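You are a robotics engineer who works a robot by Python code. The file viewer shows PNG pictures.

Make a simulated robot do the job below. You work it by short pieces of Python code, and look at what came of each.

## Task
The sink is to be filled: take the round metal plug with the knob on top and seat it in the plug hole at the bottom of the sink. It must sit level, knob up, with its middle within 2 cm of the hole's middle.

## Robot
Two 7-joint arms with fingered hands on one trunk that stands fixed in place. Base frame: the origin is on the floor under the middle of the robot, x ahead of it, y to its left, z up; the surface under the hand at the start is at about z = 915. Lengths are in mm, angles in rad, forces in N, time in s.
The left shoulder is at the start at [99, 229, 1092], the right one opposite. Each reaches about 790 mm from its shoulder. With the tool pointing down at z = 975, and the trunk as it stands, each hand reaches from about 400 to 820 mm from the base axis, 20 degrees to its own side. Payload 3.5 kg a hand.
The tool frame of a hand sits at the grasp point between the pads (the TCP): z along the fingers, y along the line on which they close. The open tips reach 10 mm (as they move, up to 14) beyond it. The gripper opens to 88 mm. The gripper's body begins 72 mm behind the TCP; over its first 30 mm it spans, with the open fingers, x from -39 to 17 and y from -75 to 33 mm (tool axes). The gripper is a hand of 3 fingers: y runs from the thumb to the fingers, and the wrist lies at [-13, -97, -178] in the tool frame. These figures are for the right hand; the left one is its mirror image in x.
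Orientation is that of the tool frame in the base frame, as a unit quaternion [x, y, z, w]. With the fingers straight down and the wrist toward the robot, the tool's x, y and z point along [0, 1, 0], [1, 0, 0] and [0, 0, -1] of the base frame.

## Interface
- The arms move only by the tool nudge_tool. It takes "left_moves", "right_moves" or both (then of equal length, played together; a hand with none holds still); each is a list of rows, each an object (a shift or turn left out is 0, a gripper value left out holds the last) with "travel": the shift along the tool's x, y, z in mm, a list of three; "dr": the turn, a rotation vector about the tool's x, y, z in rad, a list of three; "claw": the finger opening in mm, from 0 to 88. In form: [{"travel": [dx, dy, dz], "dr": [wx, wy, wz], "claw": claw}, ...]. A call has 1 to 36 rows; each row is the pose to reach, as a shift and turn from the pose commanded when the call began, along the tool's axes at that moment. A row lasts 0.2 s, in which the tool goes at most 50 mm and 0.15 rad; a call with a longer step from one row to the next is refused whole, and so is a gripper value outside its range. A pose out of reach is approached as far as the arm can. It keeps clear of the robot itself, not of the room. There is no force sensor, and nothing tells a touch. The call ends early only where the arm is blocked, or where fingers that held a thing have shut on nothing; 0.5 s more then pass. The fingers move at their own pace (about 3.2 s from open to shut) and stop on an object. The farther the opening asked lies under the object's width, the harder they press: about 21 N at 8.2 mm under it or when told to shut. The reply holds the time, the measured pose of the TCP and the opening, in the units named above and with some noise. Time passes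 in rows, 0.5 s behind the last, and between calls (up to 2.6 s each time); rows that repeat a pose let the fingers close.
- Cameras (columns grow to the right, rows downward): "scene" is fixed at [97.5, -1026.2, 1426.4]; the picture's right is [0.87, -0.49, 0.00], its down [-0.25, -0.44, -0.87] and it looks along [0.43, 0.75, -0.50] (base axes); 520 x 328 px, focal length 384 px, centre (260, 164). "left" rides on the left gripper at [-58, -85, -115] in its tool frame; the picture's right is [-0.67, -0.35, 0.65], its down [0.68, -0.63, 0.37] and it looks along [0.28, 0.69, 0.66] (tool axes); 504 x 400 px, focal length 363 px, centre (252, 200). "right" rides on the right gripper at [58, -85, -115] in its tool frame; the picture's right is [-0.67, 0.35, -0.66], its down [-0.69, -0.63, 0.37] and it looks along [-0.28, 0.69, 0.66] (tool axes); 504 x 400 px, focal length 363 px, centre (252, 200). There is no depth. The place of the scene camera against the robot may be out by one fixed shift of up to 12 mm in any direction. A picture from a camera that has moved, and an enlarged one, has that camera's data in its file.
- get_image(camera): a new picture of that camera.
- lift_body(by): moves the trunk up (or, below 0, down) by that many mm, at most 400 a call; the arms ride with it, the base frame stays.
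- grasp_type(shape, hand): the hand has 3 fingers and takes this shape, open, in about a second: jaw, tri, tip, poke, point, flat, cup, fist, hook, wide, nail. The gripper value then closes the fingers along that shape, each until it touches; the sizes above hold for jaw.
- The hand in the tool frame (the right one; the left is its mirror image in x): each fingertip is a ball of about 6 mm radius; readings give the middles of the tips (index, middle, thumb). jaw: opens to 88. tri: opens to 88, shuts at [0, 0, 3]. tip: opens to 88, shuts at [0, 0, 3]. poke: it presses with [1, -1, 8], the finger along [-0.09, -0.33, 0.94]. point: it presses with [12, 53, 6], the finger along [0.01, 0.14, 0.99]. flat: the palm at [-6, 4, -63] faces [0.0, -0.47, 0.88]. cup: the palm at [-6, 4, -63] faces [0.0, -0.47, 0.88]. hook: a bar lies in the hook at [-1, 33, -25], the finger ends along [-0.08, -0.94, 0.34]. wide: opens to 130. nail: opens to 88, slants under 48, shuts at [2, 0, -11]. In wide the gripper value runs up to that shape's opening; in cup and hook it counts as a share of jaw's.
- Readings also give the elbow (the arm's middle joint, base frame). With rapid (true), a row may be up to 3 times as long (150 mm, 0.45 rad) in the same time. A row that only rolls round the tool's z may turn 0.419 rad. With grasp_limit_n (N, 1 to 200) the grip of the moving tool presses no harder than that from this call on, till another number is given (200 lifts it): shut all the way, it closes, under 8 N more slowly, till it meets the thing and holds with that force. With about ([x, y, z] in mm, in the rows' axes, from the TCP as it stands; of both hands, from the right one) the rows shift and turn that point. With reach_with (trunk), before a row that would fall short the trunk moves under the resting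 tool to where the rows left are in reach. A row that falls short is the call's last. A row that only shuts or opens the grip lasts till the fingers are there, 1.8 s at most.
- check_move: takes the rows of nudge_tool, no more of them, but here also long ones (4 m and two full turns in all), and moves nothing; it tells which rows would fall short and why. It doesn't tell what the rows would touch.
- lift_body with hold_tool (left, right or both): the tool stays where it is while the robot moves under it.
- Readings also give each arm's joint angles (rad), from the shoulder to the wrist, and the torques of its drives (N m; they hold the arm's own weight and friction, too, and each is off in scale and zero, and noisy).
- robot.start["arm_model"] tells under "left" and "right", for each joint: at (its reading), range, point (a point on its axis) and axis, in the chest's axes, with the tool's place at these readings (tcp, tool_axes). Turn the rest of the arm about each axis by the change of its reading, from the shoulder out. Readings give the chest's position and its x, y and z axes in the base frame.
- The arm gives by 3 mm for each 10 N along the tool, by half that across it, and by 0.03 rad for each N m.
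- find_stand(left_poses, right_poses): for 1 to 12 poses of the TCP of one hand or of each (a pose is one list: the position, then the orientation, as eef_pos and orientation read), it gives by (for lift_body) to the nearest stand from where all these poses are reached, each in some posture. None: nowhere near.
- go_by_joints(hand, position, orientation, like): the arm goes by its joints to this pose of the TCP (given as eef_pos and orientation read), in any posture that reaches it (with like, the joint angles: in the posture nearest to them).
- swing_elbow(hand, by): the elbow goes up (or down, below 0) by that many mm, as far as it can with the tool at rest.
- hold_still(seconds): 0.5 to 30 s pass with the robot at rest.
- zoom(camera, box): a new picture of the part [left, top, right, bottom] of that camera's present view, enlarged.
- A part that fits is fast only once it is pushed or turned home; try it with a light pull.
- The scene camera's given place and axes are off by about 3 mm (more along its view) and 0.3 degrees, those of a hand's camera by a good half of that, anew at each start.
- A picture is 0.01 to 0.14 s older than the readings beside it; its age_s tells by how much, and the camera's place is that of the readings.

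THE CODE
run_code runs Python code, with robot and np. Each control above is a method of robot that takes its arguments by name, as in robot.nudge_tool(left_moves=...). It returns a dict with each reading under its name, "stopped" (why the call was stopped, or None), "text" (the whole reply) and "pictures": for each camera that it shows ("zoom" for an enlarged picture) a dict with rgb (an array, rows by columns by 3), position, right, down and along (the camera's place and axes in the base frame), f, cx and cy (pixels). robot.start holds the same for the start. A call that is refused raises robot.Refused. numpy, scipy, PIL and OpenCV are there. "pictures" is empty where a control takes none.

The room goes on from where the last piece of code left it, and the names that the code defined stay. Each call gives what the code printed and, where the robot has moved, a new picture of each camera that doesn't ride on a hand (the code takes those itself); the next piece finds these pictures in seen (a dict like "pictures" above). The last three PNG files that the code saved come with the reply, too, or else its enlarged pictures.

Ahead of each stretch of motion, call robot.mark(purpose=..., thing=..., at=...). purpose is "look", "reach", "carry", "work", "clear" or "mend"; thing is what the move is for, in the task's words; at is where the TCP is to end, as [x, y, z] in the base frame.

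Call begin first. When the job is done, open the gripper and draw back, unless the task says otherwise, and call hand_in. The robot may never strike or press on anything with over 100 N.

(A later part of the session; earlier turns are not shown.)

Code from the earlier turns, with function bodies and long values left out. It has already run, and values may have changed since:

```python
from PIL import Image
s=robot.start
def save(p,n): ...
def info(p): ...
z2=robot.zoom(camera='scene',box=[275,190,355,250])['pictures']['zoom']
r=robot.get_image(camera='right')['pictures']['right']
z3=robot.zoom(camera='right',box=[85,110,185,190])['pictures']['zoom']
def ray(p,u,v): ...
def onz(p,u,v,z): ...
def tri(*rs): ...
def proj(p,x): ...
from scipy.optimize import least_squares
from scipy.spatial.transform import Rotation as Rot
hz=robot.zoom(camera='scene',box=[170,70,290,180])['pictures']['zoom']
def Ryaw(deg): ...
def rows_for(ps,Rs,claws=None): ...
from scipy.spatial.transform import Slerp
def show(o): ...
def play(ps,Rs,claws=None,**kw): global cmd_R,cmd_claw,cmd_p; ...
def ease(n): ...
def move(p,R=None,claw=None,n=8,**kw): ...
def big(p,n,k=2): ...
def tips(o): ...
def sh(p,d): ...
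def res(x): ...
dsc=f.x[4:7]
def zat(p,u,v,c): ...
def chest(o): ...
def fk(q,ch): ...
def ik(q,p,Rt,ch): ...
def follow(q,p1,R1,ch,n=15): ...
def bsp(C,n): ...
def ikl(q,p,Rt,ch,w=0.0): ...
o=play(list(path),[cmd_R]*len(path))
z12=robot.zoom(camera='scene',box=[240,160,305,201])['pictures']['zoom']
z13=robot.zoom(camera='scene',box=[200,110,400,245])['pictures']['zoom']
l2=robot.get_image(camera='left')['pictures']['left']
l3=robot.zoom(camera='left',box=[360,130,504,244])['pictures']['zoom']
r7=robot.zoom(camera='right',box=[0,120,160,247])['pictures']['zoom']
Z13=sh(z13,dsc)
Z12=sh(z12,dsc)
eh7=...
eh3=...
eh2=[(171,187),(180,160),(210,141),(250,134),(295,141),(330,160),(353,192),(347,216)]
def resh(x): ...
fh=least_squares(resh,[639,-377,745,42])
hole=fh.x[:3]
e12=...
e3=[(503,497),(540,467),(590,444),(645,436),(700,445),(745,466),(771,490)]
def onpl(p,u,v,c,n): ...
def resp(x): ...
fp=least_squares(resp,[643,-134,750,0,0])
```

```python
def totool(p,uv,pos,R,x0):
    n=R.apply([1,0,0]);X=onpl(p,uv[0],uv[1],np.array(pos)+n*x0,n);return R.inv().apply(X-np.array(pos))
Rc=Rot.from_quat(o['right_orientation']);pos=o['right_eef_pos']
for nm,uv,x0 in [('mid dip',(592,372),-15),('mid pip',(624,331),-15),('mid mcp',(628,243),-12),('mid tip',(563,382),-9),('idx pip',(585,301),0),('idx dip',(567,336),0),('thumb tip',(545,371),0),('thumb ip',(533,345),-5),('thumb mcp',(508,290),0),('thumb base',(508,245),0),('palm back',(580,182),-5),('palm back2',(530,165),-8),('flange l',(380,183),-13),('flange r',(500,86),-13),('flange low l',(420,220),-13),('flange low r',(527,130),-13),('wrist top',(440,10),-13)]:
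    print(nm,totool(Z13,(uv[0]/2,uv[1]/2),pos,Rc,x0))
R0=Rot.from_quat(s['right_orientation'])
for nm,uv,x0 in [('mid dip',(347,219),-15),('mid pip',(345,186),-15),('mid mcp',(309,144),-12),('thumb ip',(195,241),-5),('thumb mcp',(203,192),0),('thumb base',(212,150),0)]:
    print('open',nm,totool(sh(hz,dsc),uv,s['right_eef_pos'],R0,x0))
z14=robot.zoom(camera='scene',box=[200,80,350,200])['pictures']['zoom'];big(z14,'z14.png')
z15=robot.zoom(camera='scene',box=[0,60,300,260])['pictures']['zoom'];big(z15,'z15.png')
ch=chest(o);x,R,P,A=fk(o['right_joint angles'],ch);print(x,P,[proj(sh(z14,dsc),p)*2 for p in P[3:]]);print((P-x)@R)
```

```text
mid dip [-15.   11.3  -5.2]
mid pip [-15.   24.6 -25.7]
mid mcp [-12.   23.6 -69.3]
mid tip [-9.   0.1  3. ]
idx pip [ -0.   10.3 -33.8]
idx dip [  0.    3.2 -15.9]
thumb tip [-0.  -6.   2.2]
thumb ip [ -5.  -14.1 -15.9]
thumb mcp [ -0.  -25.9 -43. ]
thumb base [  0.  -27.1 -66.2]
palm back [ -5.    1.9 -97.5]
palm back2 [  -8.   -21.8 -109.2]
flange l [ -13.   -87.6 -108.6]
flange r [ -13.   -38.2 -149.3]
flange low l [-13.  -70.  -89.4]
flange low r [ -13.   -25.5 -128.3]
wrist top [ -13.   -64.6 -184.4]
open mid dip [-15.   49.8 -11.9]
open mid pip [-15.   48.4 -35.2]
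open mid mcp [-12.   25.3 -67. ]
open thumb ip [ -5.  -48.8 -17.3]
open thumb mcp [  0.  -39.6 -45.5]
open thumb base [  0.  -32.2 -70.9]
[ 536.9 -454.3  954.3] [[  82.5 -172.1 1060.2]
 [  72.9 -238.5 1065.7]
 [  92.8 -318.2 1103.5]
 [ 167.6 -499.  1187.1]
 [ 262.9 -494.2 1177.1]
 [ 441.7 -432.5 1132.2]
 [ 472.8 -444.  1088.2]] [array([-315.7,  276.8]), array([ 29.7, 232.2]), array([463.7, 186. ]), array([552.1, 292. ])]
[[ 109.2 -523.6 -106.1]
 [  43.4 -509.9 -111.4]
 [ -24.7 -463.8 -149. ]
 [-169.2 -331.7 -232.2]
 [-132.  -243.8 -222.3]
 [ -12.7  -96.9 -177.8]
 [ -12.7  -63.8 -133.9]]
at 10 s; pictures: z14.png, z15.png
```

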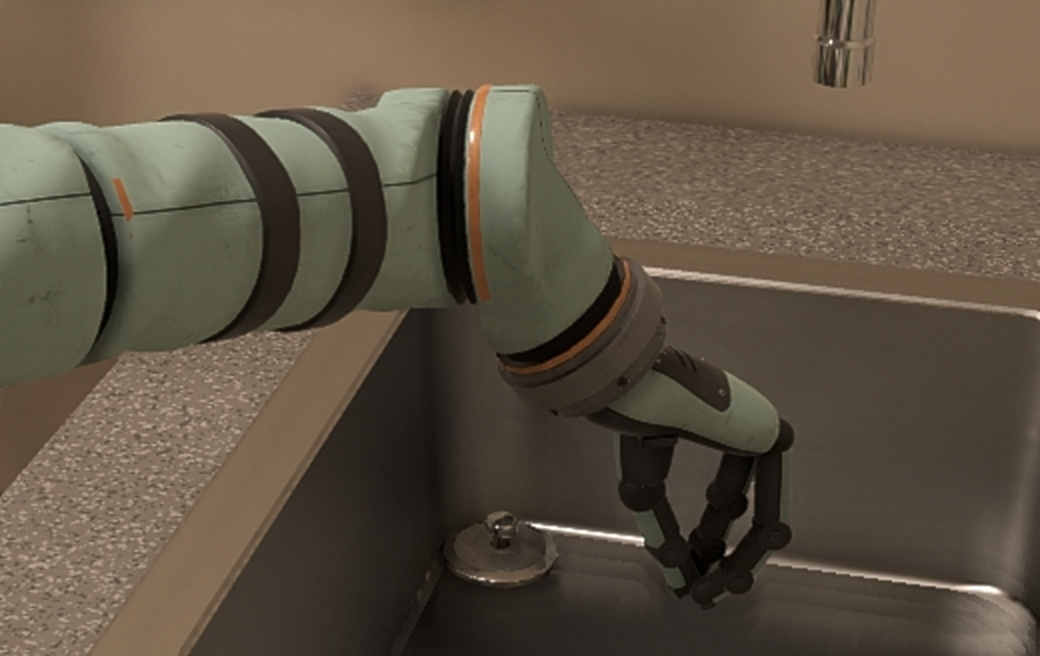

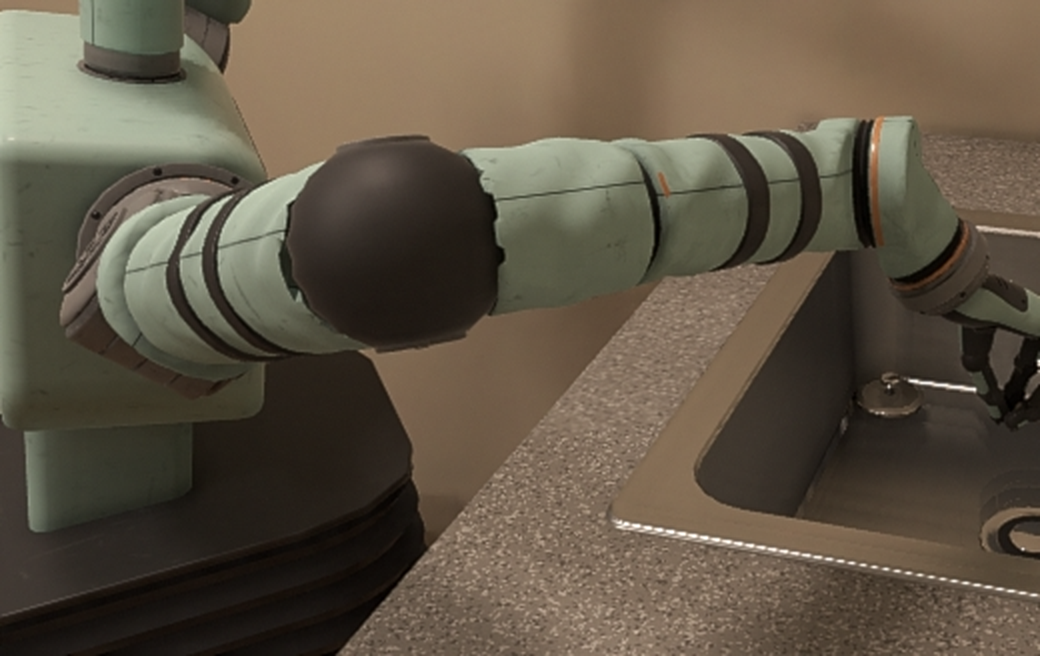

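```python
np.set_printoptions(precision=2,suppress=True,linewidth=160)
pl=fp.x[:3].copy()
def sd_sink(X,rc=35):
    X=np.atleast_2d(X);a=(X[:,0]+X[:,1])/2**.5;b=(X[:,0]-X[:,1])/2**.5;z=X[:,2]
    t=np.clip((916-z)/170,0,1)*14
    qa=np.abs(a-181.5)-(229.5-t-rc);qb=np.abs(b-688)-(186-t-rc)
    inside=-(np.hypot(np.maximum(qa,0),np.maximum(qb,0))+np.minimum(np.maximum(qa,qb),0)-rc)
    inside=np.maximum(inside,405-b)
    up=z-917
    d=np.where((up>0)&(inside>0),np.hypot(up,inside),np.maximum(up,inside))
    return np.minimum(d,z-745)
tb=np.array([798,-515,0.]);ud=np.array([-.7071,.7071,0])
TAP=np.array([tb+[0,0,z] for z in range(920,1165,15)]+[tb+ud*(100-100*np.cos(t))+[0,0,1164+100*np.sin(t)] for t in np.linspace(0,np.pi,20)]+[tb+ud*199+[0,0,z] for z in (1150,1135,1120)])
def sd_tap(X): return np.linalg.norm(np.atleast_2d(X)[:,None]-TAP[None],axis=2).min(1)-14
def handsph(w):
    h=w/2
    return {'itip':(5,6+h,3,7),'mtip':(-9,6+h,3,7),'idip':(6,14+h*.85,-7,7.5),'mdip':(-10,15+h*.85,-7,7.5),'ipip':(9,23+h*.65,-30,8),'mpip':(-11,26+h*.6,-29,8),'imcp':(12,25,-68,10),'mmcp':(-13,25,-68,10),'ttip':(0,-7-h,3,7),'tip':(0,-15-h*.8,-16,9),'tmcp':(0,-27-h*.3,-44,12),'tb':(0,-30,-68,20),'palm':(-6,-10,-92,26),'flange':(-13,-52,-118,40),'w7':(-13,-75,-148,42),'wrist':(-13,-97,-178,54),'cam':(58,-85,-115,28)}
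def clear_tool(p,R,w=30):
    H=handsph(w);S=np.array(list(H.values()),float);X=p+R.apply(S[:,:3])
    d=np.minimum(sd_sink(X),sd_tap(X))-S[:,3];return dict(zip(H,d))
def clear_q(q,w=30):
    x,R,P,A=fk(q,ch);c=clear_tool(x+fko,Rot.from_matrix(R),w)
    X=P[3]+np.linspace(0,1,12)[:,None]*(P[5]-P[3])+fko
    c['fore']=(np.minimum(sd_sink(X),sd_tap(X))-np.linspace(58,46,12)).min();return c
fko=np.array(o['right_eef_pos'])-fk(o['right_joint angles'],ch)[0];print(fko)
def worst(c,n=3): return [(k,round(float(c[k]),1)) for k in sorted(c,key=c.get)[:n]]
def Rg(yaw,tilt,roll=0): return Ryaw(yaw)*Rot.from_euler('x',-tilt,degrees=True)*Rot.from_euler('y',roll,degrees=True)
print(Rg(90,15).apply([-13,-97,-178]))
for yaw in (60,70,80,90,100):
  for tilt in (0,10,18):
    for roll in (0,10):
        R=Rg(yaw,tilt,roll);p=pl+[0,0,12.5]-R.apply([-1.5,0,3])
        q,e=ikl([1.7,.6,-1.7,.7,2.5,-1,-1],p-fko,R,ch)
        print(yaw,tilt,roll,q,round(e,1),fk(q,ch)[2][3].round(),worst(clear_q(q),5))
```

```text
[ 3.24 -2.69 -4.33]
[  13.   -139.76  146.83]
60 0 0 [ 1.73  0.85 -1.86  1.24  2.52 -0.57 -0.63] 0.1 [ 385. -351. 1083.] [('cam', -19.7), ('mpip', -4.9), ('ipip', -2.7), ('mdip', 1.0), ('idip', 1.8)]
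60 0 10 [ 1.63  0.8  -1.71  1.04  2.71 -0.86 -0.64] 0.0 [ 388. -344. 1054.] [('mpip', -6.5), ('ipip', -1.1), ('mdip', 0.5), ('cam', 1.7), ('mmcp', 2.1)]
60 10 0 [ 1.58  0.94 -1.69  1.3   2.55 -0.47 -0.84] 0.1 [ 369. -382. 1056.] [('cam', -16.1), ('mpip', 1.4), ('mdip', 3.5), ('ipip', 3.7), ('idip', 4.3)]
60 10 10 [ 1.51  0.87 -1.56  1.1   2.75 -0.77 -0.84] 0.0 [ 373. -371. 1033.] [('mpip', -0.5), ('mdip', 2.7), ('idip', 5.2), ('cam', 5.6), ('ipip', 5.8)]
60 18 0 [ 1.42  0.97 -1.48  1.32  2.6  -0.45 -1.02] 0.1 [ 352. -403. 1023.] [('cam', -14.0), ('ttip', 3.4), ('mdip', 6.0), ('idip', 6.8), ('mpip', 7.0)]
60 18 10 [ 1.39  0.9  -1.41  1.13  2.81 -0.75 -1.  ] 0.1 [ 359. -387. 1009.] [('ttip', 3.7), ('mpip', 4.9), ('mdip', 5.0), ('idip', 7.9), ('cam', 8.0)]
70 0 0 [ 1.65  0.83 -1.71  1.13  2.58 -0.79 -0.8 ] 0.1 [ 386. -350. 1061.] [('mpip', -4.7), ('ipip', -3.0), ('cam', -2.2), ('mdip', 1.0), ('idip', 1.5)]
70 0 10 [ 1.6   0.73 -1.62  0.87  2.78 -1.1  -0.77] 0.0 [ 392. -326. 1039.] [('mpip', -6.8), ('ipip', -1.3), ('mmcp', -0.3), ('mdip', 0.4), ('idip', 2.2)]
70 10 0 [ 1.51  0.89 -1.54  1.16  2.66 -0.74 -0.99] 0.1 [ 371. -375. 1035.] [('mpip', 1.6), ('ipip', 3.3), ('mdip', 3.5), ('idip', 4.0), ('cam', 4.5)]
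70 10 10 [ 1.49  0.78 -1.47  0.91  2.83 -1.06 -0.93] 0.0 [ 380. -350. 1018.] [('mpip', -1.2), ('mdip', 2.5), ('idip', 5.0), ('ipip', 5.7), ('ttip', 6.7)]
70 18 0 [ 1.38  0.91 -1.38  1.16  2.73 -0.74 -1.14] 0.1 [ 358. -389. 1009.] [('ttip', 3.4), ('mdip', 5.9), ('idip', 6.5), ('mpip', 6.9), ('itip', 8.3)]
70 18 10 [ 1.36  0.79 -1.28  0.91  2.83 -1.08 -1.02] 0.0 [ 368. -362.  992.] [('ttip', 3.7), ('mpip', 3.9), ('mdip', 4.7), ('idip', 7.6), ('mtip', 8.4)]
80 0 0 [ 1.6   0.78 -1.62  1.    2.67 -1.   -0.95] 0.0 [ 389. -338. 1046.] [('mpip', -4.6), ('ipip', -3.4), ('mdip', 0.8), ('idip', 1.1), ('imcp', 3.8)]
80 0 10 [ 1.57  0.62 -1.53  0.66  2.83 -1.36 -0.87] 0.1 [ 398. -299. 1024.] [('mpip', -6.6), ('mmcp', -1.7), ('ipip', -1.5), ('mdip', 0.3), ('idip', 1.8)]
80 10 0 [ 1.49  0.81 -1.47  1.    2.77 -1.   -1.11] 0.0 [ 378. -358. 1022.] [('mpip', 1.8), ('ipip', 2.8), ('mdip', 3.4), ('idip', 3.7), ('ttip', 6.4)]
80 10 10 [ 1.46  0.65 -1.32  0.65  2.83 -1.39 -0.96] 0.1 [ 389. -314. 1000.] [('mpip', -1.0), ('mdip', 2.5), ('idip', 4.6), ('ipip', 5.3), ('ttip', 6.7)]
80 18 0 [ 1.38  0.82 -1.32  0.97  2.83 -1.05 -1.21] 0.0 [ 368. -367.  999.] [('ttip', 3.4), ('mdip', 5.9), ('idip', 6.1), ('mpip', 7.2), ('ipip', 7.9)]
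80 18 10 [ 1.38  0.63 -1.13  0.6   2.83 -1.47 -1.03] 0.1 [ 382. -317.  980.] [('fore', -4.0), ('ttip', 3.7), ('mpip', 3.8), ('mdip', 4.8), ('idip', 7.2)]
90 0 0 [ 1.58  0.7  -1.56  0.84  2.75 -1.23 -1.07] 0.0 [ 394. -319. 1034.] [('mpip', -4.7), ('ipip', -4.0), ('mdip', 0.6), ('idip', 0.7), ('imcp', 2.6)]
90 0 10 [ 1.57  0.42 -1.37  0.25  2.83 -1.72 -0.97] 1.3 [ 402. -238. 1007.] [('mpip', -6.2), ('ipip', -2.2), ('mmcp', -1.2), ('mdip', 0.3), ('idip', 1.2)]
90 10 0 [ 1.48  0.71 -1.39  0.78  2.83 -1.3  -1.18] 0.0 [ 386. -330. 1010.] [('mpip', 1.8), ('ipip', 2.1), ('idip', 3.2), ('mdip', 3.2), ('ttip', 6.4)]
90 10 10 [ 1.51  0.43 -1.16  0.21  2.83 -1.79 -1.04] 5.2 [ 399. -247.  997.] [('mpip', 0.9), ('idip', 2.4), ('fore', 2.7), ('ipip', 3.1), ('mdip', 3.3)]
90 18 0 [ 1.38  0.67 -1.17  0.7   2.83 -1.41 -1.22] 0.1 [ 379. -330.  984.] [('fore', 1.6), ('ttip', 3.4), ('idip', 5.6), ('mdip', 5.8), ('ipip', 7.0)]
90 18 10 [ 1.46  0.44 -0.99  0.2   2.83 -1.84 -1.08] 10.3 [ 395. -256.  987.] [('fore', -6.1), ('idip', 2.3), ('itip', 3.2), ('ipip', 5.4), ('mdip', 5.9)]
100 0 0 [ 1.58  0.6  -1.51  0.63  2.83 -1.47 -1.19] 0.1 [ 399. -290. 1024.] [('mpip', -4.9), ('ipip', -4.7), ('idip', 0.3), ('mdip', 0.4), ('imcp', 1.6)]
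100 0 10 [ 1.58  0.38 -1.33  0.2   2.83 -1.86 -1.05] 14.3 [ 402. -226. 1009.] [('ipip', -8.8), ('mpip', -5.8), ('idip', -5.5), ('itip', -1.4), ('mdip', -0.6)]
100 10 0 [ 1.49  0.53 -1.23  0.44  2.83 -1.67 -1.23] 0.3 [ 396. -279.  997.] [('ipip', 1.2), ('mpip', 1.7), ('idip', 2.6), ('mdip', 3.0), ('itip', 6.1)]
100 10 10 [ 1.52  0.41 -1.14  0.2   2.83 -1.92 -1.08] 22.1 [ 400. -241. 1000.] [('ipip', -8.2), ('idip', -8.0), ('itip', -5.4), ('mpip', -1.6), ('mdip', -1.1)]
100 18 0 [ 1.46  0.44 -1.    0.21  2.83 -1.85 -1.27] 4.6 [ 396. -256.  988.] [('fore', -4.9), ('idip', 2.6), ('ipip', 3.3), ('ttip', 4.5), ('itip', 4.7)]
100 18 10 [ 1.48  0.42 -0.97  0.2   2.83 -1.98 -1.1 ] 29.7 [ 397. -250.  991.] [('idip', -10.6), ('itip', -9.2), ('ipip', -8.3), ('fore', -2.9), ('mdip', -2.8)]
at 10 s; pictures: none, as the robot has not moved
```

```python
q0=np.array(o['right_joint angles'])
Rgr=Rg(75,13);pgr=pl+[0,0,12.5]-Rgr.apply([-1.5,0,3]);print(pgr)
def jpath(q0,q1,pr=False):
    m=1e9
    for a in np.linspace(0,1,11):
        q=q0+(q1-q0)*a;c=clear_q(q,0);x,R,P,A=fk(q,ch);m=min(m,min(c.values()))
        if pr: print(round(a,1),(x+fko).round(),'el',P[3].round(),'wr',P[5].round(),worst(c,2))
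    return m
for p,R in (([590,-200,950],Rg(60,5)),([600,-180,950],Rg(75,13)),([560,-260,960],Rg(40,0)),([610,-200,900],Rg(70,10))):
    for seed in ([1.7,1,-1.7,1.2,2.5,-.8,-.9],[2.1,1,-1.7,1.2,2.5,-.8,-.9],[1.2,1,-1.,1.2,2.5,-.8,-.9]):
        q1,e=ikl(seed,np.array(p)-fko,R,ch)
        qe=follow(q1,pgr-fko,Rgr,ch)
        print(p,q1,round(e,1),fk(q1,ch)[2][3].round(),'min',round(jpath(q0,q1),1),'end',qe,fk(qe,ch)[2][3].round(),round(clear_q(qe)['fore']))
q1,e=ikl([1.7,1,-1.7,1.2,2.5,-.8,-.9],np.array([590,-200,950])-fko,Rg(60,5),ch);jpath(q0,q1,True)
print(robot.check_move(right_moves=rows_for([[590,-200,950],[625,-175,840],pgr],[Rg(60,5),Rgr,Rgr]))['text'])
```

```text
[ 642.03 -132.56  765.14]
[590, -200, 950] [ 2.    1.34 -1.77  1.64  2.54 -0.83 -0.43] 0.1 [ 299. -445. 1176.] min 51.8 end [ 1.46  0.86 -1.46  1.08  2.76 -0.87 -1.11] [ 370. -372. 1021.] 35
[590, -200, 950] [ 2.09  1.32 -1.91  1.64  2.63 -0.78 -0.51] 0.0 [ 299. -438. 1190.] min 51.8 end [ 1.5   0.86 -1.55  1.08  2.85 -0.84 -1.17] [ 373. -370. 1030.] 40
[590, -200, 950] [ 1.58  1.31 -1.18  1.64  2.28 -1.08 -0.17] 0.1 [ 303. -460. 1112.] min 51.8 end [ 1.27  0.81 -1.06  1.08  2.39 -1.04 -0.88] [ 357. -374.  977.] 1
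[600, -180, 950] [ 1.79  1.26 -1.54  1.47  2.83 -1.01 -0.81] 0.0 [ 319. -439. 1139.] min 33.9 end [ 1.48  0.86 -1.5   1.08  2.79 -0.86 -1.14] [ 371. -372. 1025.] 37
[600, -180, 950] [ 1.8   1.26 -1.55  1.47  2.83 -1.01 -0.81] 0.0 [ 319. -439. 1140.] min 33.9 end [ 1.48  0.86 -1.51  1.08  2.8  -0.85 -1.14] [ 371. -371. 1025.] 37
[600, -180, 950] [ 1.5   1.21 -1.08  1.46  2.56 -1.18 -0.56] 0.0 [ 322. -446. 1086.] min 33.9 end [ 1.29  0.82 -1.11  1.08  2.43 -1.01 -0.91] [ 359. -375.  982.] 6
[560, -260, 960] [ 2.1   1.53 -1.84  1.84  2.17 -0.85  0.14] 0.1 [ 248. -477. 1188.] min 72.3 end [ 1.41  0.85 -1.36  1.08  2.65 -0.9  -1.05] [ 367. -374. 1010.] 28
[560, -260, 960] [ 2.32  1.49 -2.13  1.84  2.26 -0.74  0.04] 0.1 [ 247. -465. 1213.] min 69.4 end [ 1.46  0.86 -1.47  1.08  2.77 -0.86 -1.12] [ 370. -372. 1022.] 36
[560, -260, 960] [ 1.53  1.51 -1.11  1.84  2.06 -1.12  0.31] 0.1 [ 254. -492. 1127.] min 74.0 end [ 1.23  0.78 -0.96  1.08  2.31 -1.09 -0.84] [ 354. -372.  966.] -11
[610, -200, 900] [ 1.73  1.25 -1.59  1.46  2.74 -0.9  -0.82] 0.0 [ 322. -440. 1124.] min 40.9 end [ 1.47  0.86 -1.49  1.08  2.78 -0.86 -1.13] [ 371. -372. 1024.] 37
[610, -200, 900] [ 1.8   1.24 -1.7   1.45  2.82 -0.87 -0.88] 0.0 [ 323. -436. 1135.] min 41.0 end [ 1.51  0.87 -1.57  1.08  2.87 -0.84 -1.19] [ 374. -369. 1032.] 41
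[610, -200, 900] [ 1.44  1.2  -1.12  1.45  2.46 -1.08 -0.57] 0.0 [ 319. -449. 1071.] min 40.1 end [ 1.29  0.82 -1.11  1.08  2.42 -1.01 -0.91] [ 359. -374.  982.] 6
0.0 [ 540. -457.  950.] el [ 168. -499. 1187.] wr [ 442. -433. 1132.] [('mtip', 98.5), ('ttip', 101.0)]
0.1 [ 527. -481.  952.] el [ 148. -509. 1178.] wr [ 429. -465. 1135.] [('mtip', 75.1), ('ttip', 77.3)]
0.2 [ 520. -489.  945.] el [ 137. -519. 1161.] wr [ 421. -488. 1128.] [('mtip', 62.3), ('ttip', 63.8)]
0.3 [ 520. -480.  930.] el [ 137. -527. 1140.] wr [ 421. -501. 1112.] [('tip', 63.3), ('ttip', 66.2)]
0.4 [ 529. -456.  916.] el [ 147. -530. 1120.] wr [ 432. -500. 1094.] [('tmcp', 74.4), ('tb', 76.1)]
0.5 [ 543. -417.  905.] el [ 168. -529. 1103.] wr [ 451. -485. 1077.] [('flange', 79.9), ('w7', 93.1)]
0.6 [ 558. -369.  900.] el [ 196. -522. 1095.] wr [ 475. -457. 1067.] [('flange', 102.8), ('w7', 103.8)]
0.7 [ 571. -317.  904.] el [ 228. -510. 1098.] wr [ 499. -420. 1067.] [('cam', 102.1), ('wrist', 103.8)]
0.8 [ 580. -268.  914.] el [ 259. -492. 1113.] wr [ 520. -378. 1077.] [('wrist', 74.0), ('fore', 82.2)]
0.9 [ 586. -227.  929.] el [ 284. -470. 1139.] wr [ 535. -337. 1096.] [('wrist', 59.3), ('itip', 60.9)]
1.0 [ 590. -200.  950.] el [ 299. -445. 1176.] wr [ 542. -301. 1123.] [('itip', 51.8), ('idip', 55.3)]
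right hand would fall short: row 2, 3 (row 2: joint 1, 2 at its end (1 is at the shoulder); short by 103.0 mm and 0.262 rad; another posture of the arm reaches the last pose; with reach_with the robot looks for a place from which the rows are in reach)
right fingertips at the last pose, as now bent (base frame): [[637.0, -129.0, 763.0], [652.0, -132.0, 763.0], [642.0, -137.0, 762.0]]
at 10 s; pictures: scene
```

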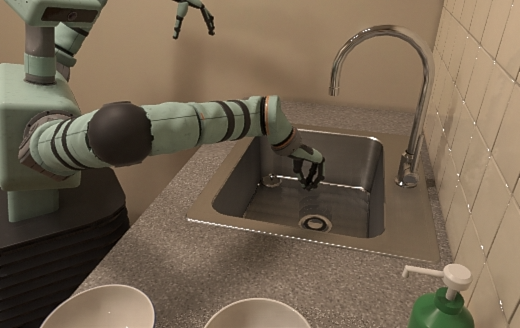

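```python
pp=np.array([598,-212,905.]);Rp=Rg(62,8)
q1,e=ikl([2.0,1.1,-1.9,1.4,2.6,-.8,-.8],pp-fko,Rp,ch);print(q1,e);print(jpath(q0,q1,True))
qe=follow(q1,pgr-fko,Rgr,ch);print(qe,fk(qe,ch)[2][3],worst(clear_q(qe),20))
for yaw in (75,45,20,0):
    qh=follow(qe,np.array([640,-378,765])-fko,Rg(yaw,3),ch);print(yaw,qh,fk(qh,ch)[2][3],worst(clear_q(qh),20)[8:])
```

```text
[ 1.94  1.31 -1.87  1.59  2.73 -0.71 -0.76] 0.017113943529339145
0.0 [ 540. -457.  950.] el [ 168. -499. 1187.] wr [ 442. -433. 1132.] [('mtip', 98.5), ('ttip', 101.0)]
0.1 [ 525. -482.  947.] el [ 148. -510. 1177.] wr [ 428. -468. 1131.] [('mtip', 70.6), ('ttip', 72.6)]
0.2 [ 515. -490.  933.] el [ 137. -520. 1159.] wr [ 420. -495. 1118.] [('mtip', 55.3), ('ttip', 56.4)]
0.3 [ 514. -482.  914.] el [ 136. -528. 1137.] wr [ 420. -510. 1097.] [('tip', 53.0), ('tmcp', 53.7)]
0.4 [ 522. -456.  895.] el [ 147. -531. 1115.] wr [ 430. -510. 1073.] [('flange', 56.8), ('tb', 58.0)]
0.5 [ 536. -417.  879.] el [ 168. -530. 1097.] wr [ 449. -495. 1050.] [('flange', 54.6), ('w7', 65.1)]
0.6 [ 552. -370.  871.] el [ 196. -523. 1087.] wr [ 473. -468. 1034.] [('wrist', 70.2), ('w7', 73.3)]
0.7 [ 566. -319.  870.] el [ 229. -510. 1088.] wr [ 499. -432. 1028.] [('fore', 77.0), ('cam', 78.6)]
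0.8 [ 578. -272.  876.] el [ 261. -492. 1101.] wr [ 521. -392. 1032.] [('cam', 67.5), ('itip', 83.3)]
0.9 [ 588. -235.  887.] el [ 288. -470. 1126.] wr [ 538. -353. 1047.] [('itip', 63.9), ('idip', 64.0)]
1.0 [ 598. -212.  905.] el [ 306. -445. 1162.] wr [ 549. -322. 1072.] [('ipip', 52.5), ('idip', 53.6)]
52.45048047437239
[ 1.53  0.86 -1.6   1.08  2.9  -0.83 -1.2 ] [ 374.47 -368.42 1034.98] [('mpip', 3.7), ('mdip', 4.4), ('idip', 4.7), ('ipip', 5.0), ('ttip', 5.3), ('itip', 7.4), ('mtip', 8.2), ('imcp', 14.3), ('cam', 17.1), ('mmcp', 19.9), ('tip', 20.7), ('palm', 34.9), ('tb', 40.5), ('fore', 41.8), ('tmcp', 43.9), ('flange', 51.7), ('w7', 66.2), ('wrist', 70.3)]
75 [ 1.43  0.92 -1.55  0.42  3.12 -1.58 -1.29] [ 360.11 -388.85 1017.53] [('mpip', 42.8), ('ipip', 43.7), ('tmcp', 50.3), ('w7', 59.0), ('tb', 66.3), ('flange', 70.9), ('imcp', 79.2), ('mmcp', 79.2), ('palm', 85.4), ('cam', 94.2)]
45 [ 1.5   1.23 -1.75  1.08  2.88 -0.75 -1.03] [ 313.77 -453.94 1070.38] [('ipip', 43.7), ('tmcp', 50.3), ('tb', 66.3), ('wrist', 74.8), ('imcp', 79.2), ('mmcp', 79.2), ('palm', 85.4), ('flange', 95.1), ('w7', 98.6), ('cam', 102.4)]
20 [ 1.8   1.24 -2.23  1.35  2.75 -0.2  -0.66] [ 319.31 -442.98 1123.1 ] [('tmcp', 50.3), ('fore', 60.6), ('tb', 66.3), ('wrist', 79.1), ('imcp', 79.2), ('mmcp', 79.2), ('palm', 85.4), ('flange', 95.1), ('cam', 95.5), ('w7', 110.3)]
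0 [ 2.06  1.03 -2.7   1.47  3.01  0.14 -0.51] [ 350.98 -388.23 1166.05] [('tmcp', 50.3), ('tb', 66.3), ('imcp', 79.2), ('mmcp', 79.2), ('cam', 81.2), ('palm', 85.4), ('fore', 91.4), ('flange', 95.1), ('wrist', 96.4), ('w7', 121.9)]
at 10 s; pictures: none, as the robot has not moved
```

```python
q1,e=ikl([1.88,1.31,-1.77,1.59,2.64,-0.75,-0.69],pp-fko,Rp,ch);print(q1,jpath(q0,q1))
robot.mark(purpose='mend',thing='the round metal plug, fallen into the corner of the sink',at=pgr.round().tolist())
o=robot.go_by_joints(hand='right',position=pp.tolist(),orientation=Rp.as_quat().tolist(),like=q1.tolist());show(o)
cmd_p=pp.copy();cmd_R=Rp;cmd_claw=0
r8=robot.get_image(camera='right')['pictures']['right'];big(r8,'r8.png')
u,v=proj(r8,pl+[0,0,8]);print(u,v)
r9=robot.zoom(camera='right',box=[int(u-60),int(v-48),int(u+60),int(v+48)])['pictures']['zoom'];big(r9,'r9.png')
print(proj(r9,pl+[0,0,22.6])*2,proj(r9,pl+[0,0,4])*2)
```

```text
[ 1.87  1.32 -1.77  1.6   2.65 -0.74 -0.69] 52.44340085731119
stopped None t 13.4
  right_eef_pos [597.0, -212.0, 905.4]
  right_orientation [0.241, 0.968, 0.07, 0.015]
  right_gripper_width 0.1
  right_fingertips [[5.5, 2.6, 2.6], [-10.0, 2.9, 3.9], [-0.9, -3.8, 1.1]]
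  right_joint angles [1.803, 1.332, -1.667, 1.593, 2.585, -0.771, -0.634]
  right_joint torques [11.48, 3.36, 6.43, -1.18, 0.19, 0.35, 0.04]
  right_elbow [303.9, -454.0, 1140.4]
  chest position [47.8, -1.7, 1067.6]
151.79135515273356 253.99300749804428
[590.94 353.13] [489.22 422.97]
at 13 s; pictures: scene, r8.png, r9.png
```

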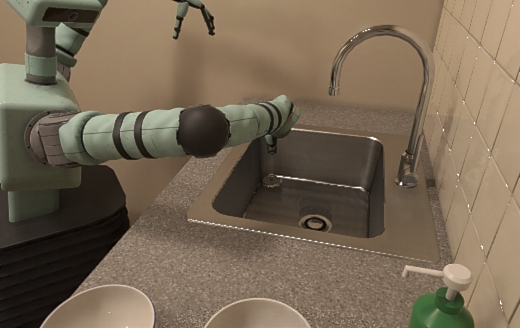

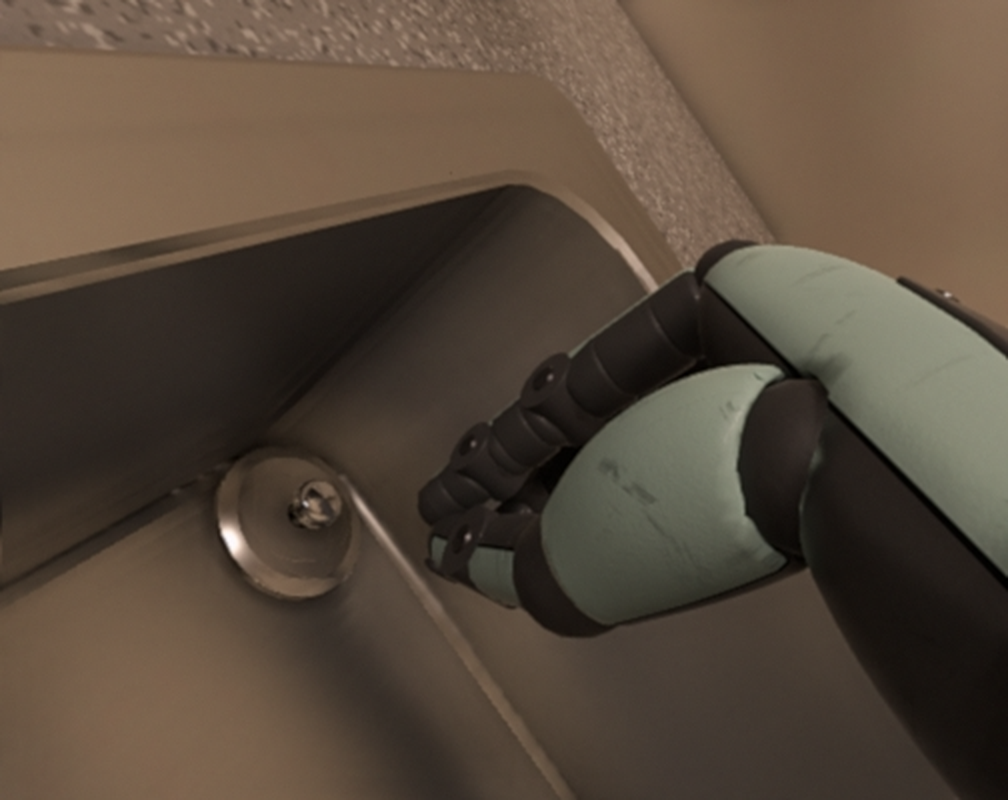

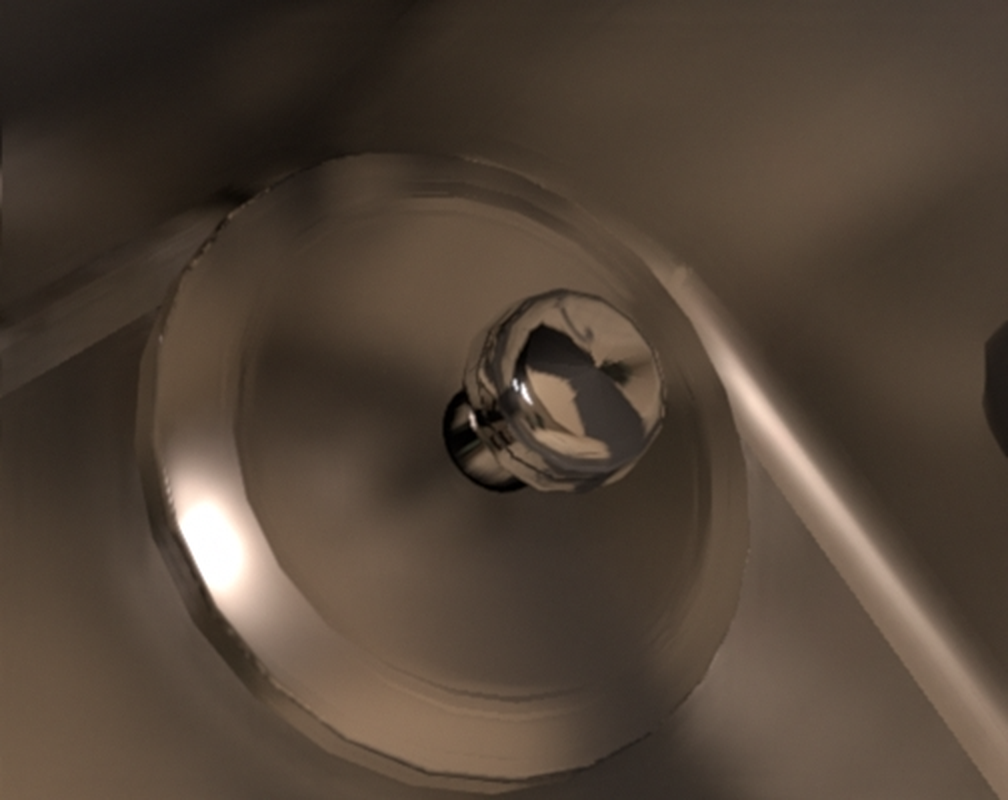

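```python
e9h=[(375,153),(465,157),(545,190),(620,240),(690,320),(738,430),(750,540),(735,620),(700,685),(650,735),(580,768),(500,779),(420,769),(340,733),(270,680),(205,602),(168,505),(155,400),(168,315),(230,215),(300,170)]
def resp2(x,V,K):
    c=x[:3];n=np.array([x[3],x[4],1]);n/=np.linalg.norm(n);out=[]
    for p,E,w in V:
        for u,v in E: out.append(w*(np.linalg.norm(onpl(p,u/2,v/2,c,n)-c)-34.1))
    for p,h,uv,w in K:
        oo,dd=ray(p,uv[0]/2,uv[1]/2);out+=list(w*np.cross(c+n*h-oo,dd))
    return out
fp=least_squares(resp2,[643,-134,750,0,0],args=([(Z12,e12,.5),(r9,e9h,1)],[(Z12,22.6,(505,238),.5),(r9,22.6,(598,366),2)]));print(fp.x[:3],fp.x[3:]*57.3,np.abs(fp.fun).max())
pl=fp.x[:3].copy()
Rgr=Rg(75,13);pgr=pl+[0,0,12.5]-Rgr.apply([-1.5,0,3]);print(pgr)
pre=pgr+np.array([-2,-8,30])
path=bsp([cmd_p,[625,-172,860],pre+[-2,-8,25],pre],10)
sl=Slerp([0,1],Rot.concatenate([cmd_R,Rgr]));Rs=[sl(min(1,a*1.25)) for a in ease(10)]
ch=chest(o);q=np.array(o['right_joint angles']);fko=np.array(o['right_eef_pos'])-fk(q,ch)[0]
ok=True
for p,R in zip(path,Rs):
    q=follow(q,p-fko,R,ch,3);c=clear_q(q,32);print(p,q,worst(c),round(c['fore']));ok&=min(c.values())>5
t=robot.check_move(right_moves=rows_for(list(path)+[pgr],Rs+[Rgr]))['text'];print(t)
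if ok and t.startswith('every'):
    robot.mark(purpose='mend',thing='the round metal plug, fallen into the corner of the sink',at=pgr.round().tolist())
    o=play(list(path),Rs,[32]*10)
    r10=robot.zoom(camera='right',box=[110,170,330,370])['pictures']['zoom'];big(r10,'r10.png')
    z16=robot.zoom(camera='scene',box=[240,155,305,196])['pictures']['zoom'];big(z16,'z16.png')
    print(proj(r10,pl+[0,0,22.6])*2,[proj(sh(z16,dsc),t)*2 for t in tips(o)])
```

```text
[ 643.77 -134.15  750.56] [-0.07  0.8 ] 0.9315750497445165
[ 642.15 -134.41  765.99]
[ 599.57 -209.68  902.37] [ 1.79  1.32 -1.66  1.58  2.59 -0.77 -0.65] [('ipip', 48.6), ('idip', 48.9), ('itip', 50.7)] 67
[ 603.76 -203.43  895.13] [ 1.77  1.29 -1.64  1.55  2.61 -0.78 -0.69] [('ipip', 44.7), ('idip', 46.4), ('itip', 48.2)] 68
[ 609.75 -194.43  884.19] [ 1.73  1.24 -1.62  1.5   2.64 -0.79 -0.74] [('ipip', 40.5), ('idip', 42.7), ('itip', 44.6)] 71
[ 616.69 -183.85  870.45] [ 1.68  1.19 -1.58  1.44  2.67 -0.81 -0.81] [('ipip', 36.4), ('idip', 38.3), ('itip', 40.2)] 78
[ 623.72 -172.86  854.88] [ 1.63  1.13 -1.55  1.37  2.71 -0.83 -0.88] [('ipip', 31.7), ('idip', 33.4), ('itip', 35.4)] 88
[ 630.06 -162.52  838.56] [ 1.59  1.06 -1.51  1.29  2.74 -0.87 -0.95] [('ipip', 26.9), ('idip', 28.5), ('itip', 30.5)] 91
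[ 635.05 -153.8   822.83] [ 1.55  1.   -1.48  1.21  2.77 -0.91 -1.02] [('ipip', 22.5), ('idip', 23.9), ('itip', 26.0)] 77
[ 638.28 -147.4   809.23] [ 1.53  0.96 -1.48  1.17  2.77 -0.9  -1.04] [('ipip', 19.1), ('mpip', 20.2), ('idip', 20.5)] 66
[ 639.79 -143.63  799.61] [ 1.52  0.94 -1.47  1.15  2.77 -0.9  -1.06] [('mpip', 15.7), ('mdip', 16.4), ('ipip', 16.7)] 59
[ 640.15 -142.41  795.99] [ 1.51  0.93 -1.47  1.14  2.77 -0.89 -1.06] [('mpip', 14.3), ('mdip', 15.0), ('ipip', 15.8)] 57
every row is in reach
right fingertips at the last pose, as now bent (base frame): [[637.0, -129.0, 764.0], [653.0, -134.0, 764.0], [642.0, -138.0, 764.0]]
stopped None t 15.8
  right_eef_pos [639.8, -143.2, 796.1]
  right_orientation [0.129, 0.985, 0.113, 0.011]
  right_gripper_width 31.6
  right_fingertips [[5.1, 22.1, 3.7], [-10.1, 21.4, 3.2], [-0.1, -23.3, 2.4]]
  right_joint angles [1.339, 0.894, -1.134, 1.148, 2.47, -1.028, -0.866]
  right_joint torques [14.46, 6.55, 5.89, 1.28, 0.32, 0.34, 0.06]
  right_elbow [354.4, -391.5, 1003.4]
  chest position [47.8, -1.4, 1067.9]
[467.19 428.31] [array([461.92, 184.62]), array([535.99, 175.93]), array([548.86, 332.98])]
at 16 s; pictures: scene, r10.png, z16.png
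```

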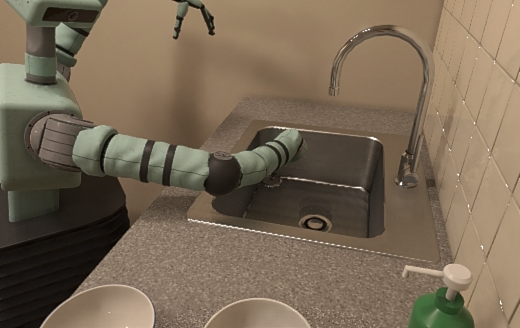

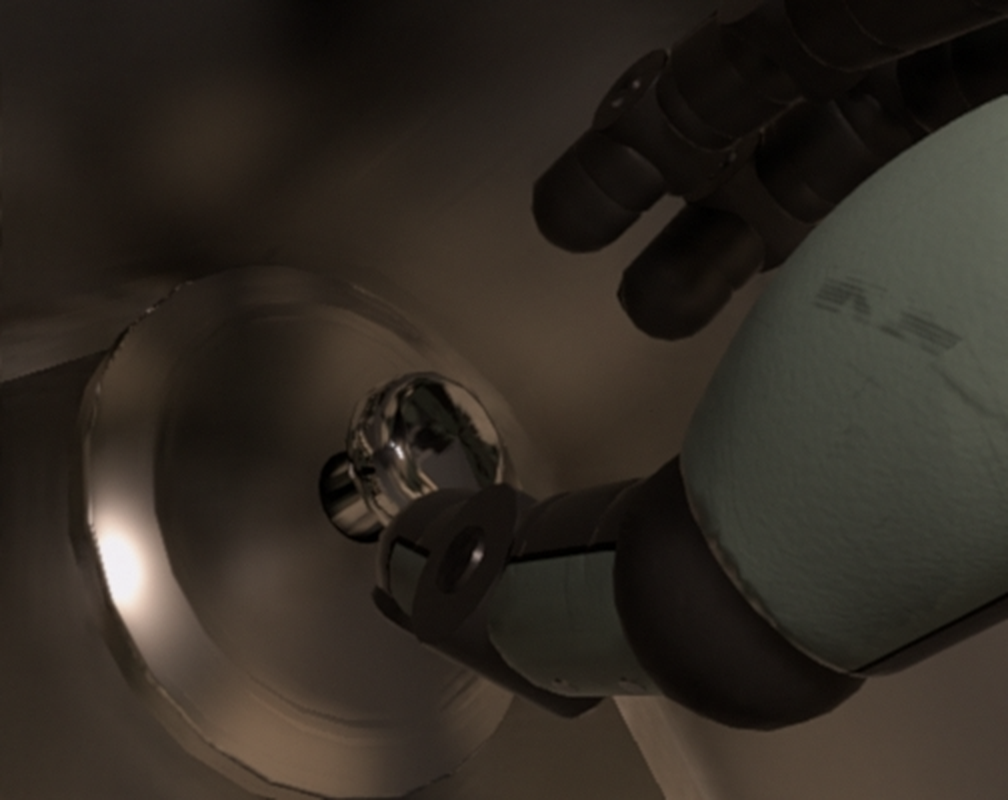

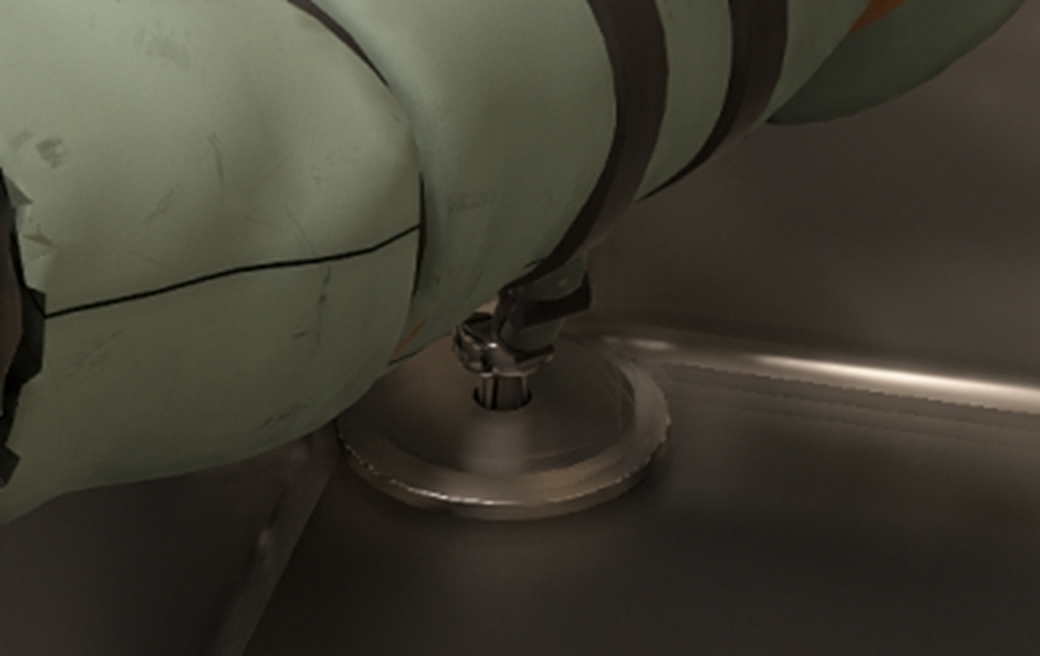

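```python
ch=chest(o);qn=np.array(o['right_joint angles']);fko=np.array(o['right_eef_pos'])-fk(qn,ch)[0];print(fko,fk(qn,ch)[2][3],clear_q(qn)['fore'])
def ik5(q,p,Rt,ch,q5):
    def rs(q):
        x,R,_,_=fk(q,ch);return np.r_[(p-x)/1000,0.3*(Rt*Rot.from_matrix(R).inv()).as_rotvec(),q[4]-q5]
    f=least_squares(rs,q);return f.x,np.linalg.norm(f.fun[:6])*1000
for yaw,tilt,roll in ((75,13,0),(70,13,0),(70,10,0),(65,12,0),(65,10,5),(60,10,8),(55,10,12),(50,10,16),(75,10,-4),(80,10,-8),(75,8,0)):
    R=Rg(yaw,tilt,roll);p=pl+[0,0,12.5]-R.apply([-1.5,0,3]);line=[]
    for q5 in (2.2,2.35,2.5,2.7):
        q,e=ik5(qn,p-fko,R,ch,q5);c=clear_q(q);line.append((round(fk(q,ch)[2][3][2]),round(c['fore'])))
    print(yaw,tilt,roll,line,'cam',round(c['cam']),'mpip',round(c['mpip']))
ch0=ch
for dz,dx,dp in ((50,-10,-3),(80,-20,-5),(120,-30,-8)):
    ch=(ch0[0]+[dx,0,dz],Rot.from_euler('y',dp,degrees=True).as_matrix()@ch0[1]);line=[]
    for q5 in (2.2,2.35,2.5,2.7):
        q,e=ik5(qn,pgr-fko,Rgr,ch,q5);c=clear_q(q);line.append((round(fk(q,ch)[2][3][2]),round(c['fore']),round(q[3],2)))
    print('trunk',dz,line)
ch=ch0
e10=[(265,266),(190,283),(125,335),(92,400),(86,470),(92,530),(115,605),(155,680),(210,738),(275,784),(440,778),(490,735),(400,305)]
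fp=least_squares(resp2,[643,-134,750,0,0],args=([(Z12,e12,.3),(r9,e9h,.7),(r10,e10,1)],[(Z12,22.6,(505,238),.3),(r9,22.6,(598,366),1),(r10,22.6,(450,437),1)]));print(fp.x[:3],fp.x[3:]*57.3,fp.fun)
z17=robot.zoom(camera='scene',box=[170,110,330,230])['pictures']['zoom'];big(z17,'z17.png')
r11=robot.get_image(camera='right')['pictures']['right'];big(r11,'r11.png')
```

```text
[ 2.17 -1.67 -3.67] [ 357.48 -390.05 1002.99] 27.683216866388307
75 13 0 [(949, -28), (971, -4), (991, 15), (1015, 32)] cam 19 mpip 5
70 13 0 [(962, -14), (985, 10), (1005, 26), (1027, 38)] cam 8 mpip 5
70 10 0 [(975, -1), (998, 21), (1018, 34), (1039, 43)] cam 6 mpip 3
65 12 0 [(985, 9), (1007, 27), (1025, 35), (1044, 41)] cam -4 mpip 4
65 10 5 [(970, -6), (993, 17), (1012, 31), (1034, 42)] cam 6 mpip 2
60 10 8 [(973, -3), (995, 19), (1014, 32), (1035, 42)] cam 3 mpip 1
55 10 12 [(970, -5), (992, 17), (1011, 30), (1032, 40)] cam 2 mpip 1
50 10 16 [(968, -9), (989, 14), (1008, 28), (1028, 39)] cam 1 mpip 2
75 10 -4 [(974, -2), (997, 21), (1017, 34), (1039, 43)] cam 9 mpip 4
80 10 -8 [(971, -4), (995, 19), (1016, 32), (1038, 42)] cam 12 mpip 5
75 8 0 [(968, -9), (991, 15), (1011, 31), (1034, 43)] cam 15 mpip 2
trunk 50 [(980, -7, np.float64(0.83)), (995, 5, np.float64(0.83)), (1009, 16, np.float64(0.84)), (1026, 27, np.float64(0.84))]
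trunk 80 [(1009, 5, np.float64(0.53)), (1016, 9, np.float64(0.53)), (1023, 14, np.float64(0.53)), (1032, 19, np.float64(0.54))]
trunk 120 [(1058, 18, np.float64(0.19)), (1058, 18, np.float64(0.19)), (1058, 18, np.float64(0.19)), (1058, 18, np.float64(0.2))]
[ 643.96 -134.09  749.56] [-1.05  0.12] [ 0.24  0.02 -0.19 -0.37 -0.6  -0.61 -0.81 -0.69 -0.36  0.12  0.36  0.5   0.28 -0.02  0.22 -0.06  0.06  0.09 -0.1  -0.08  0.02 -0.04 -0.08 -0.3  -0.45 -0.41
 -0.58 -0.61 -0.5  -0.83 -0.73 -0.42 -0.09  0.01 -0.81 -0.42  0.24  0.64  0.29  0.24  0.24  0.56  0.53  0.99 -0.06 -0.61 -0.1   0.15  0.01  0.14  0.51 -0.78
 -0.15 -1.07  0.89 -0.05]
at 16 s; pictures: z17.png, r11.png
```

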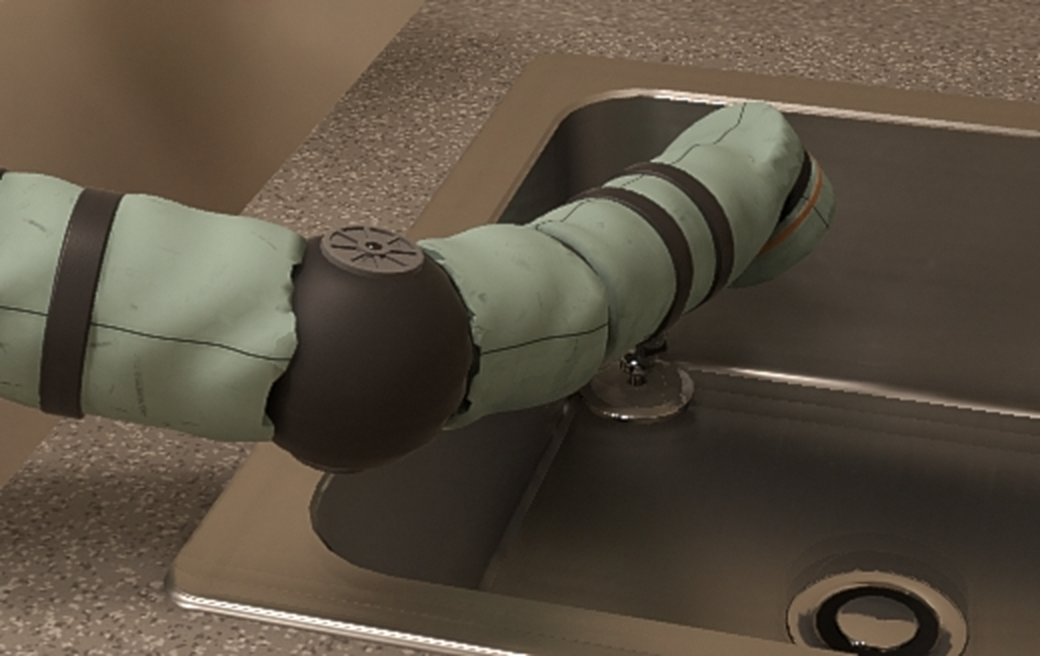

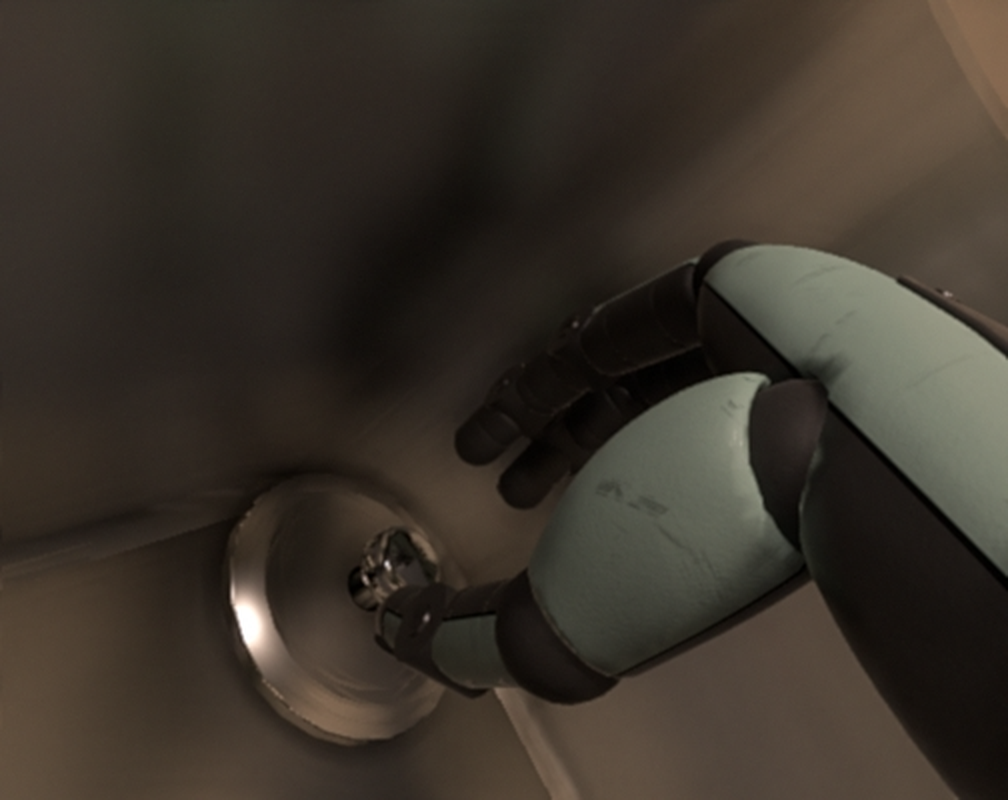

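```python
pl=np.array([643.6,-134.1,749.5])
Rgr=Rg(72,10);pgr=pl+[0,0,12.8]-Rgr.apply([-1.3,0,3]);print(pgr)
robot.mark(purpose='mend',thing='the round metal plug, fallen into the corner of the sink',at=pgr.round().tolist())
o=move(pgr+[.3,.5,0],Rgr,n=6)
r12=robot.zoom(camera='right',box=[130,170,350,370])['pictures']['zoom']
def bigb(p,n,g=.6):
    a=(255*(p['rgb']/255.)**g).astype(np.uint8);Image.fromarray(a).resize((a.shape[1]*2,a.shape[0]*2),Image.LANCZOS).save(n)
bigb(r12,'r12.png')
print(tips(o)-pl,proj(r12,pl+[0,0,22.6])*2,proj(r12,pl+[0,0,4])*2,[proj(r12,t)*2 for t in tips(o)])
```

```text
[ 642.2  -134.19  765.25]
stopped None t 17.4
  right_eef_pos [642.5, -135.7, 765.9]
  right_orientation [0.157, 0.984, 0.088, 0.012]
  right_gripper_width 31.3
  right_fingertips [[5.1, 22.1, 3.7], [-9.6, 21.4, 2.5], [-0.3, -21.9, 2.4]]
  right_joint angles [1.333, 0.845, -1.18, 1.122, 2.372, -0.944, -0.82]
  right_joint torques [12.01, 1.32, 3.68, 2.81, 0.37, -0.07, -0.03]
  right_elbow [360.1, -380.2, 992.5]
  chest position [45.8, -1.5, 1067.7]
[[  1.02  21.28  16.69]
 [ 14.71  15.85  17.68]
 [ -7.41 -21.77  10.16]] [537.91 364.62] [419.47 430.06] [array([510.72, 230.44]), array([600.06, 314.38]), array([387.38, 580.87])]
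at 17 s; pictures: scene, r12.png
```

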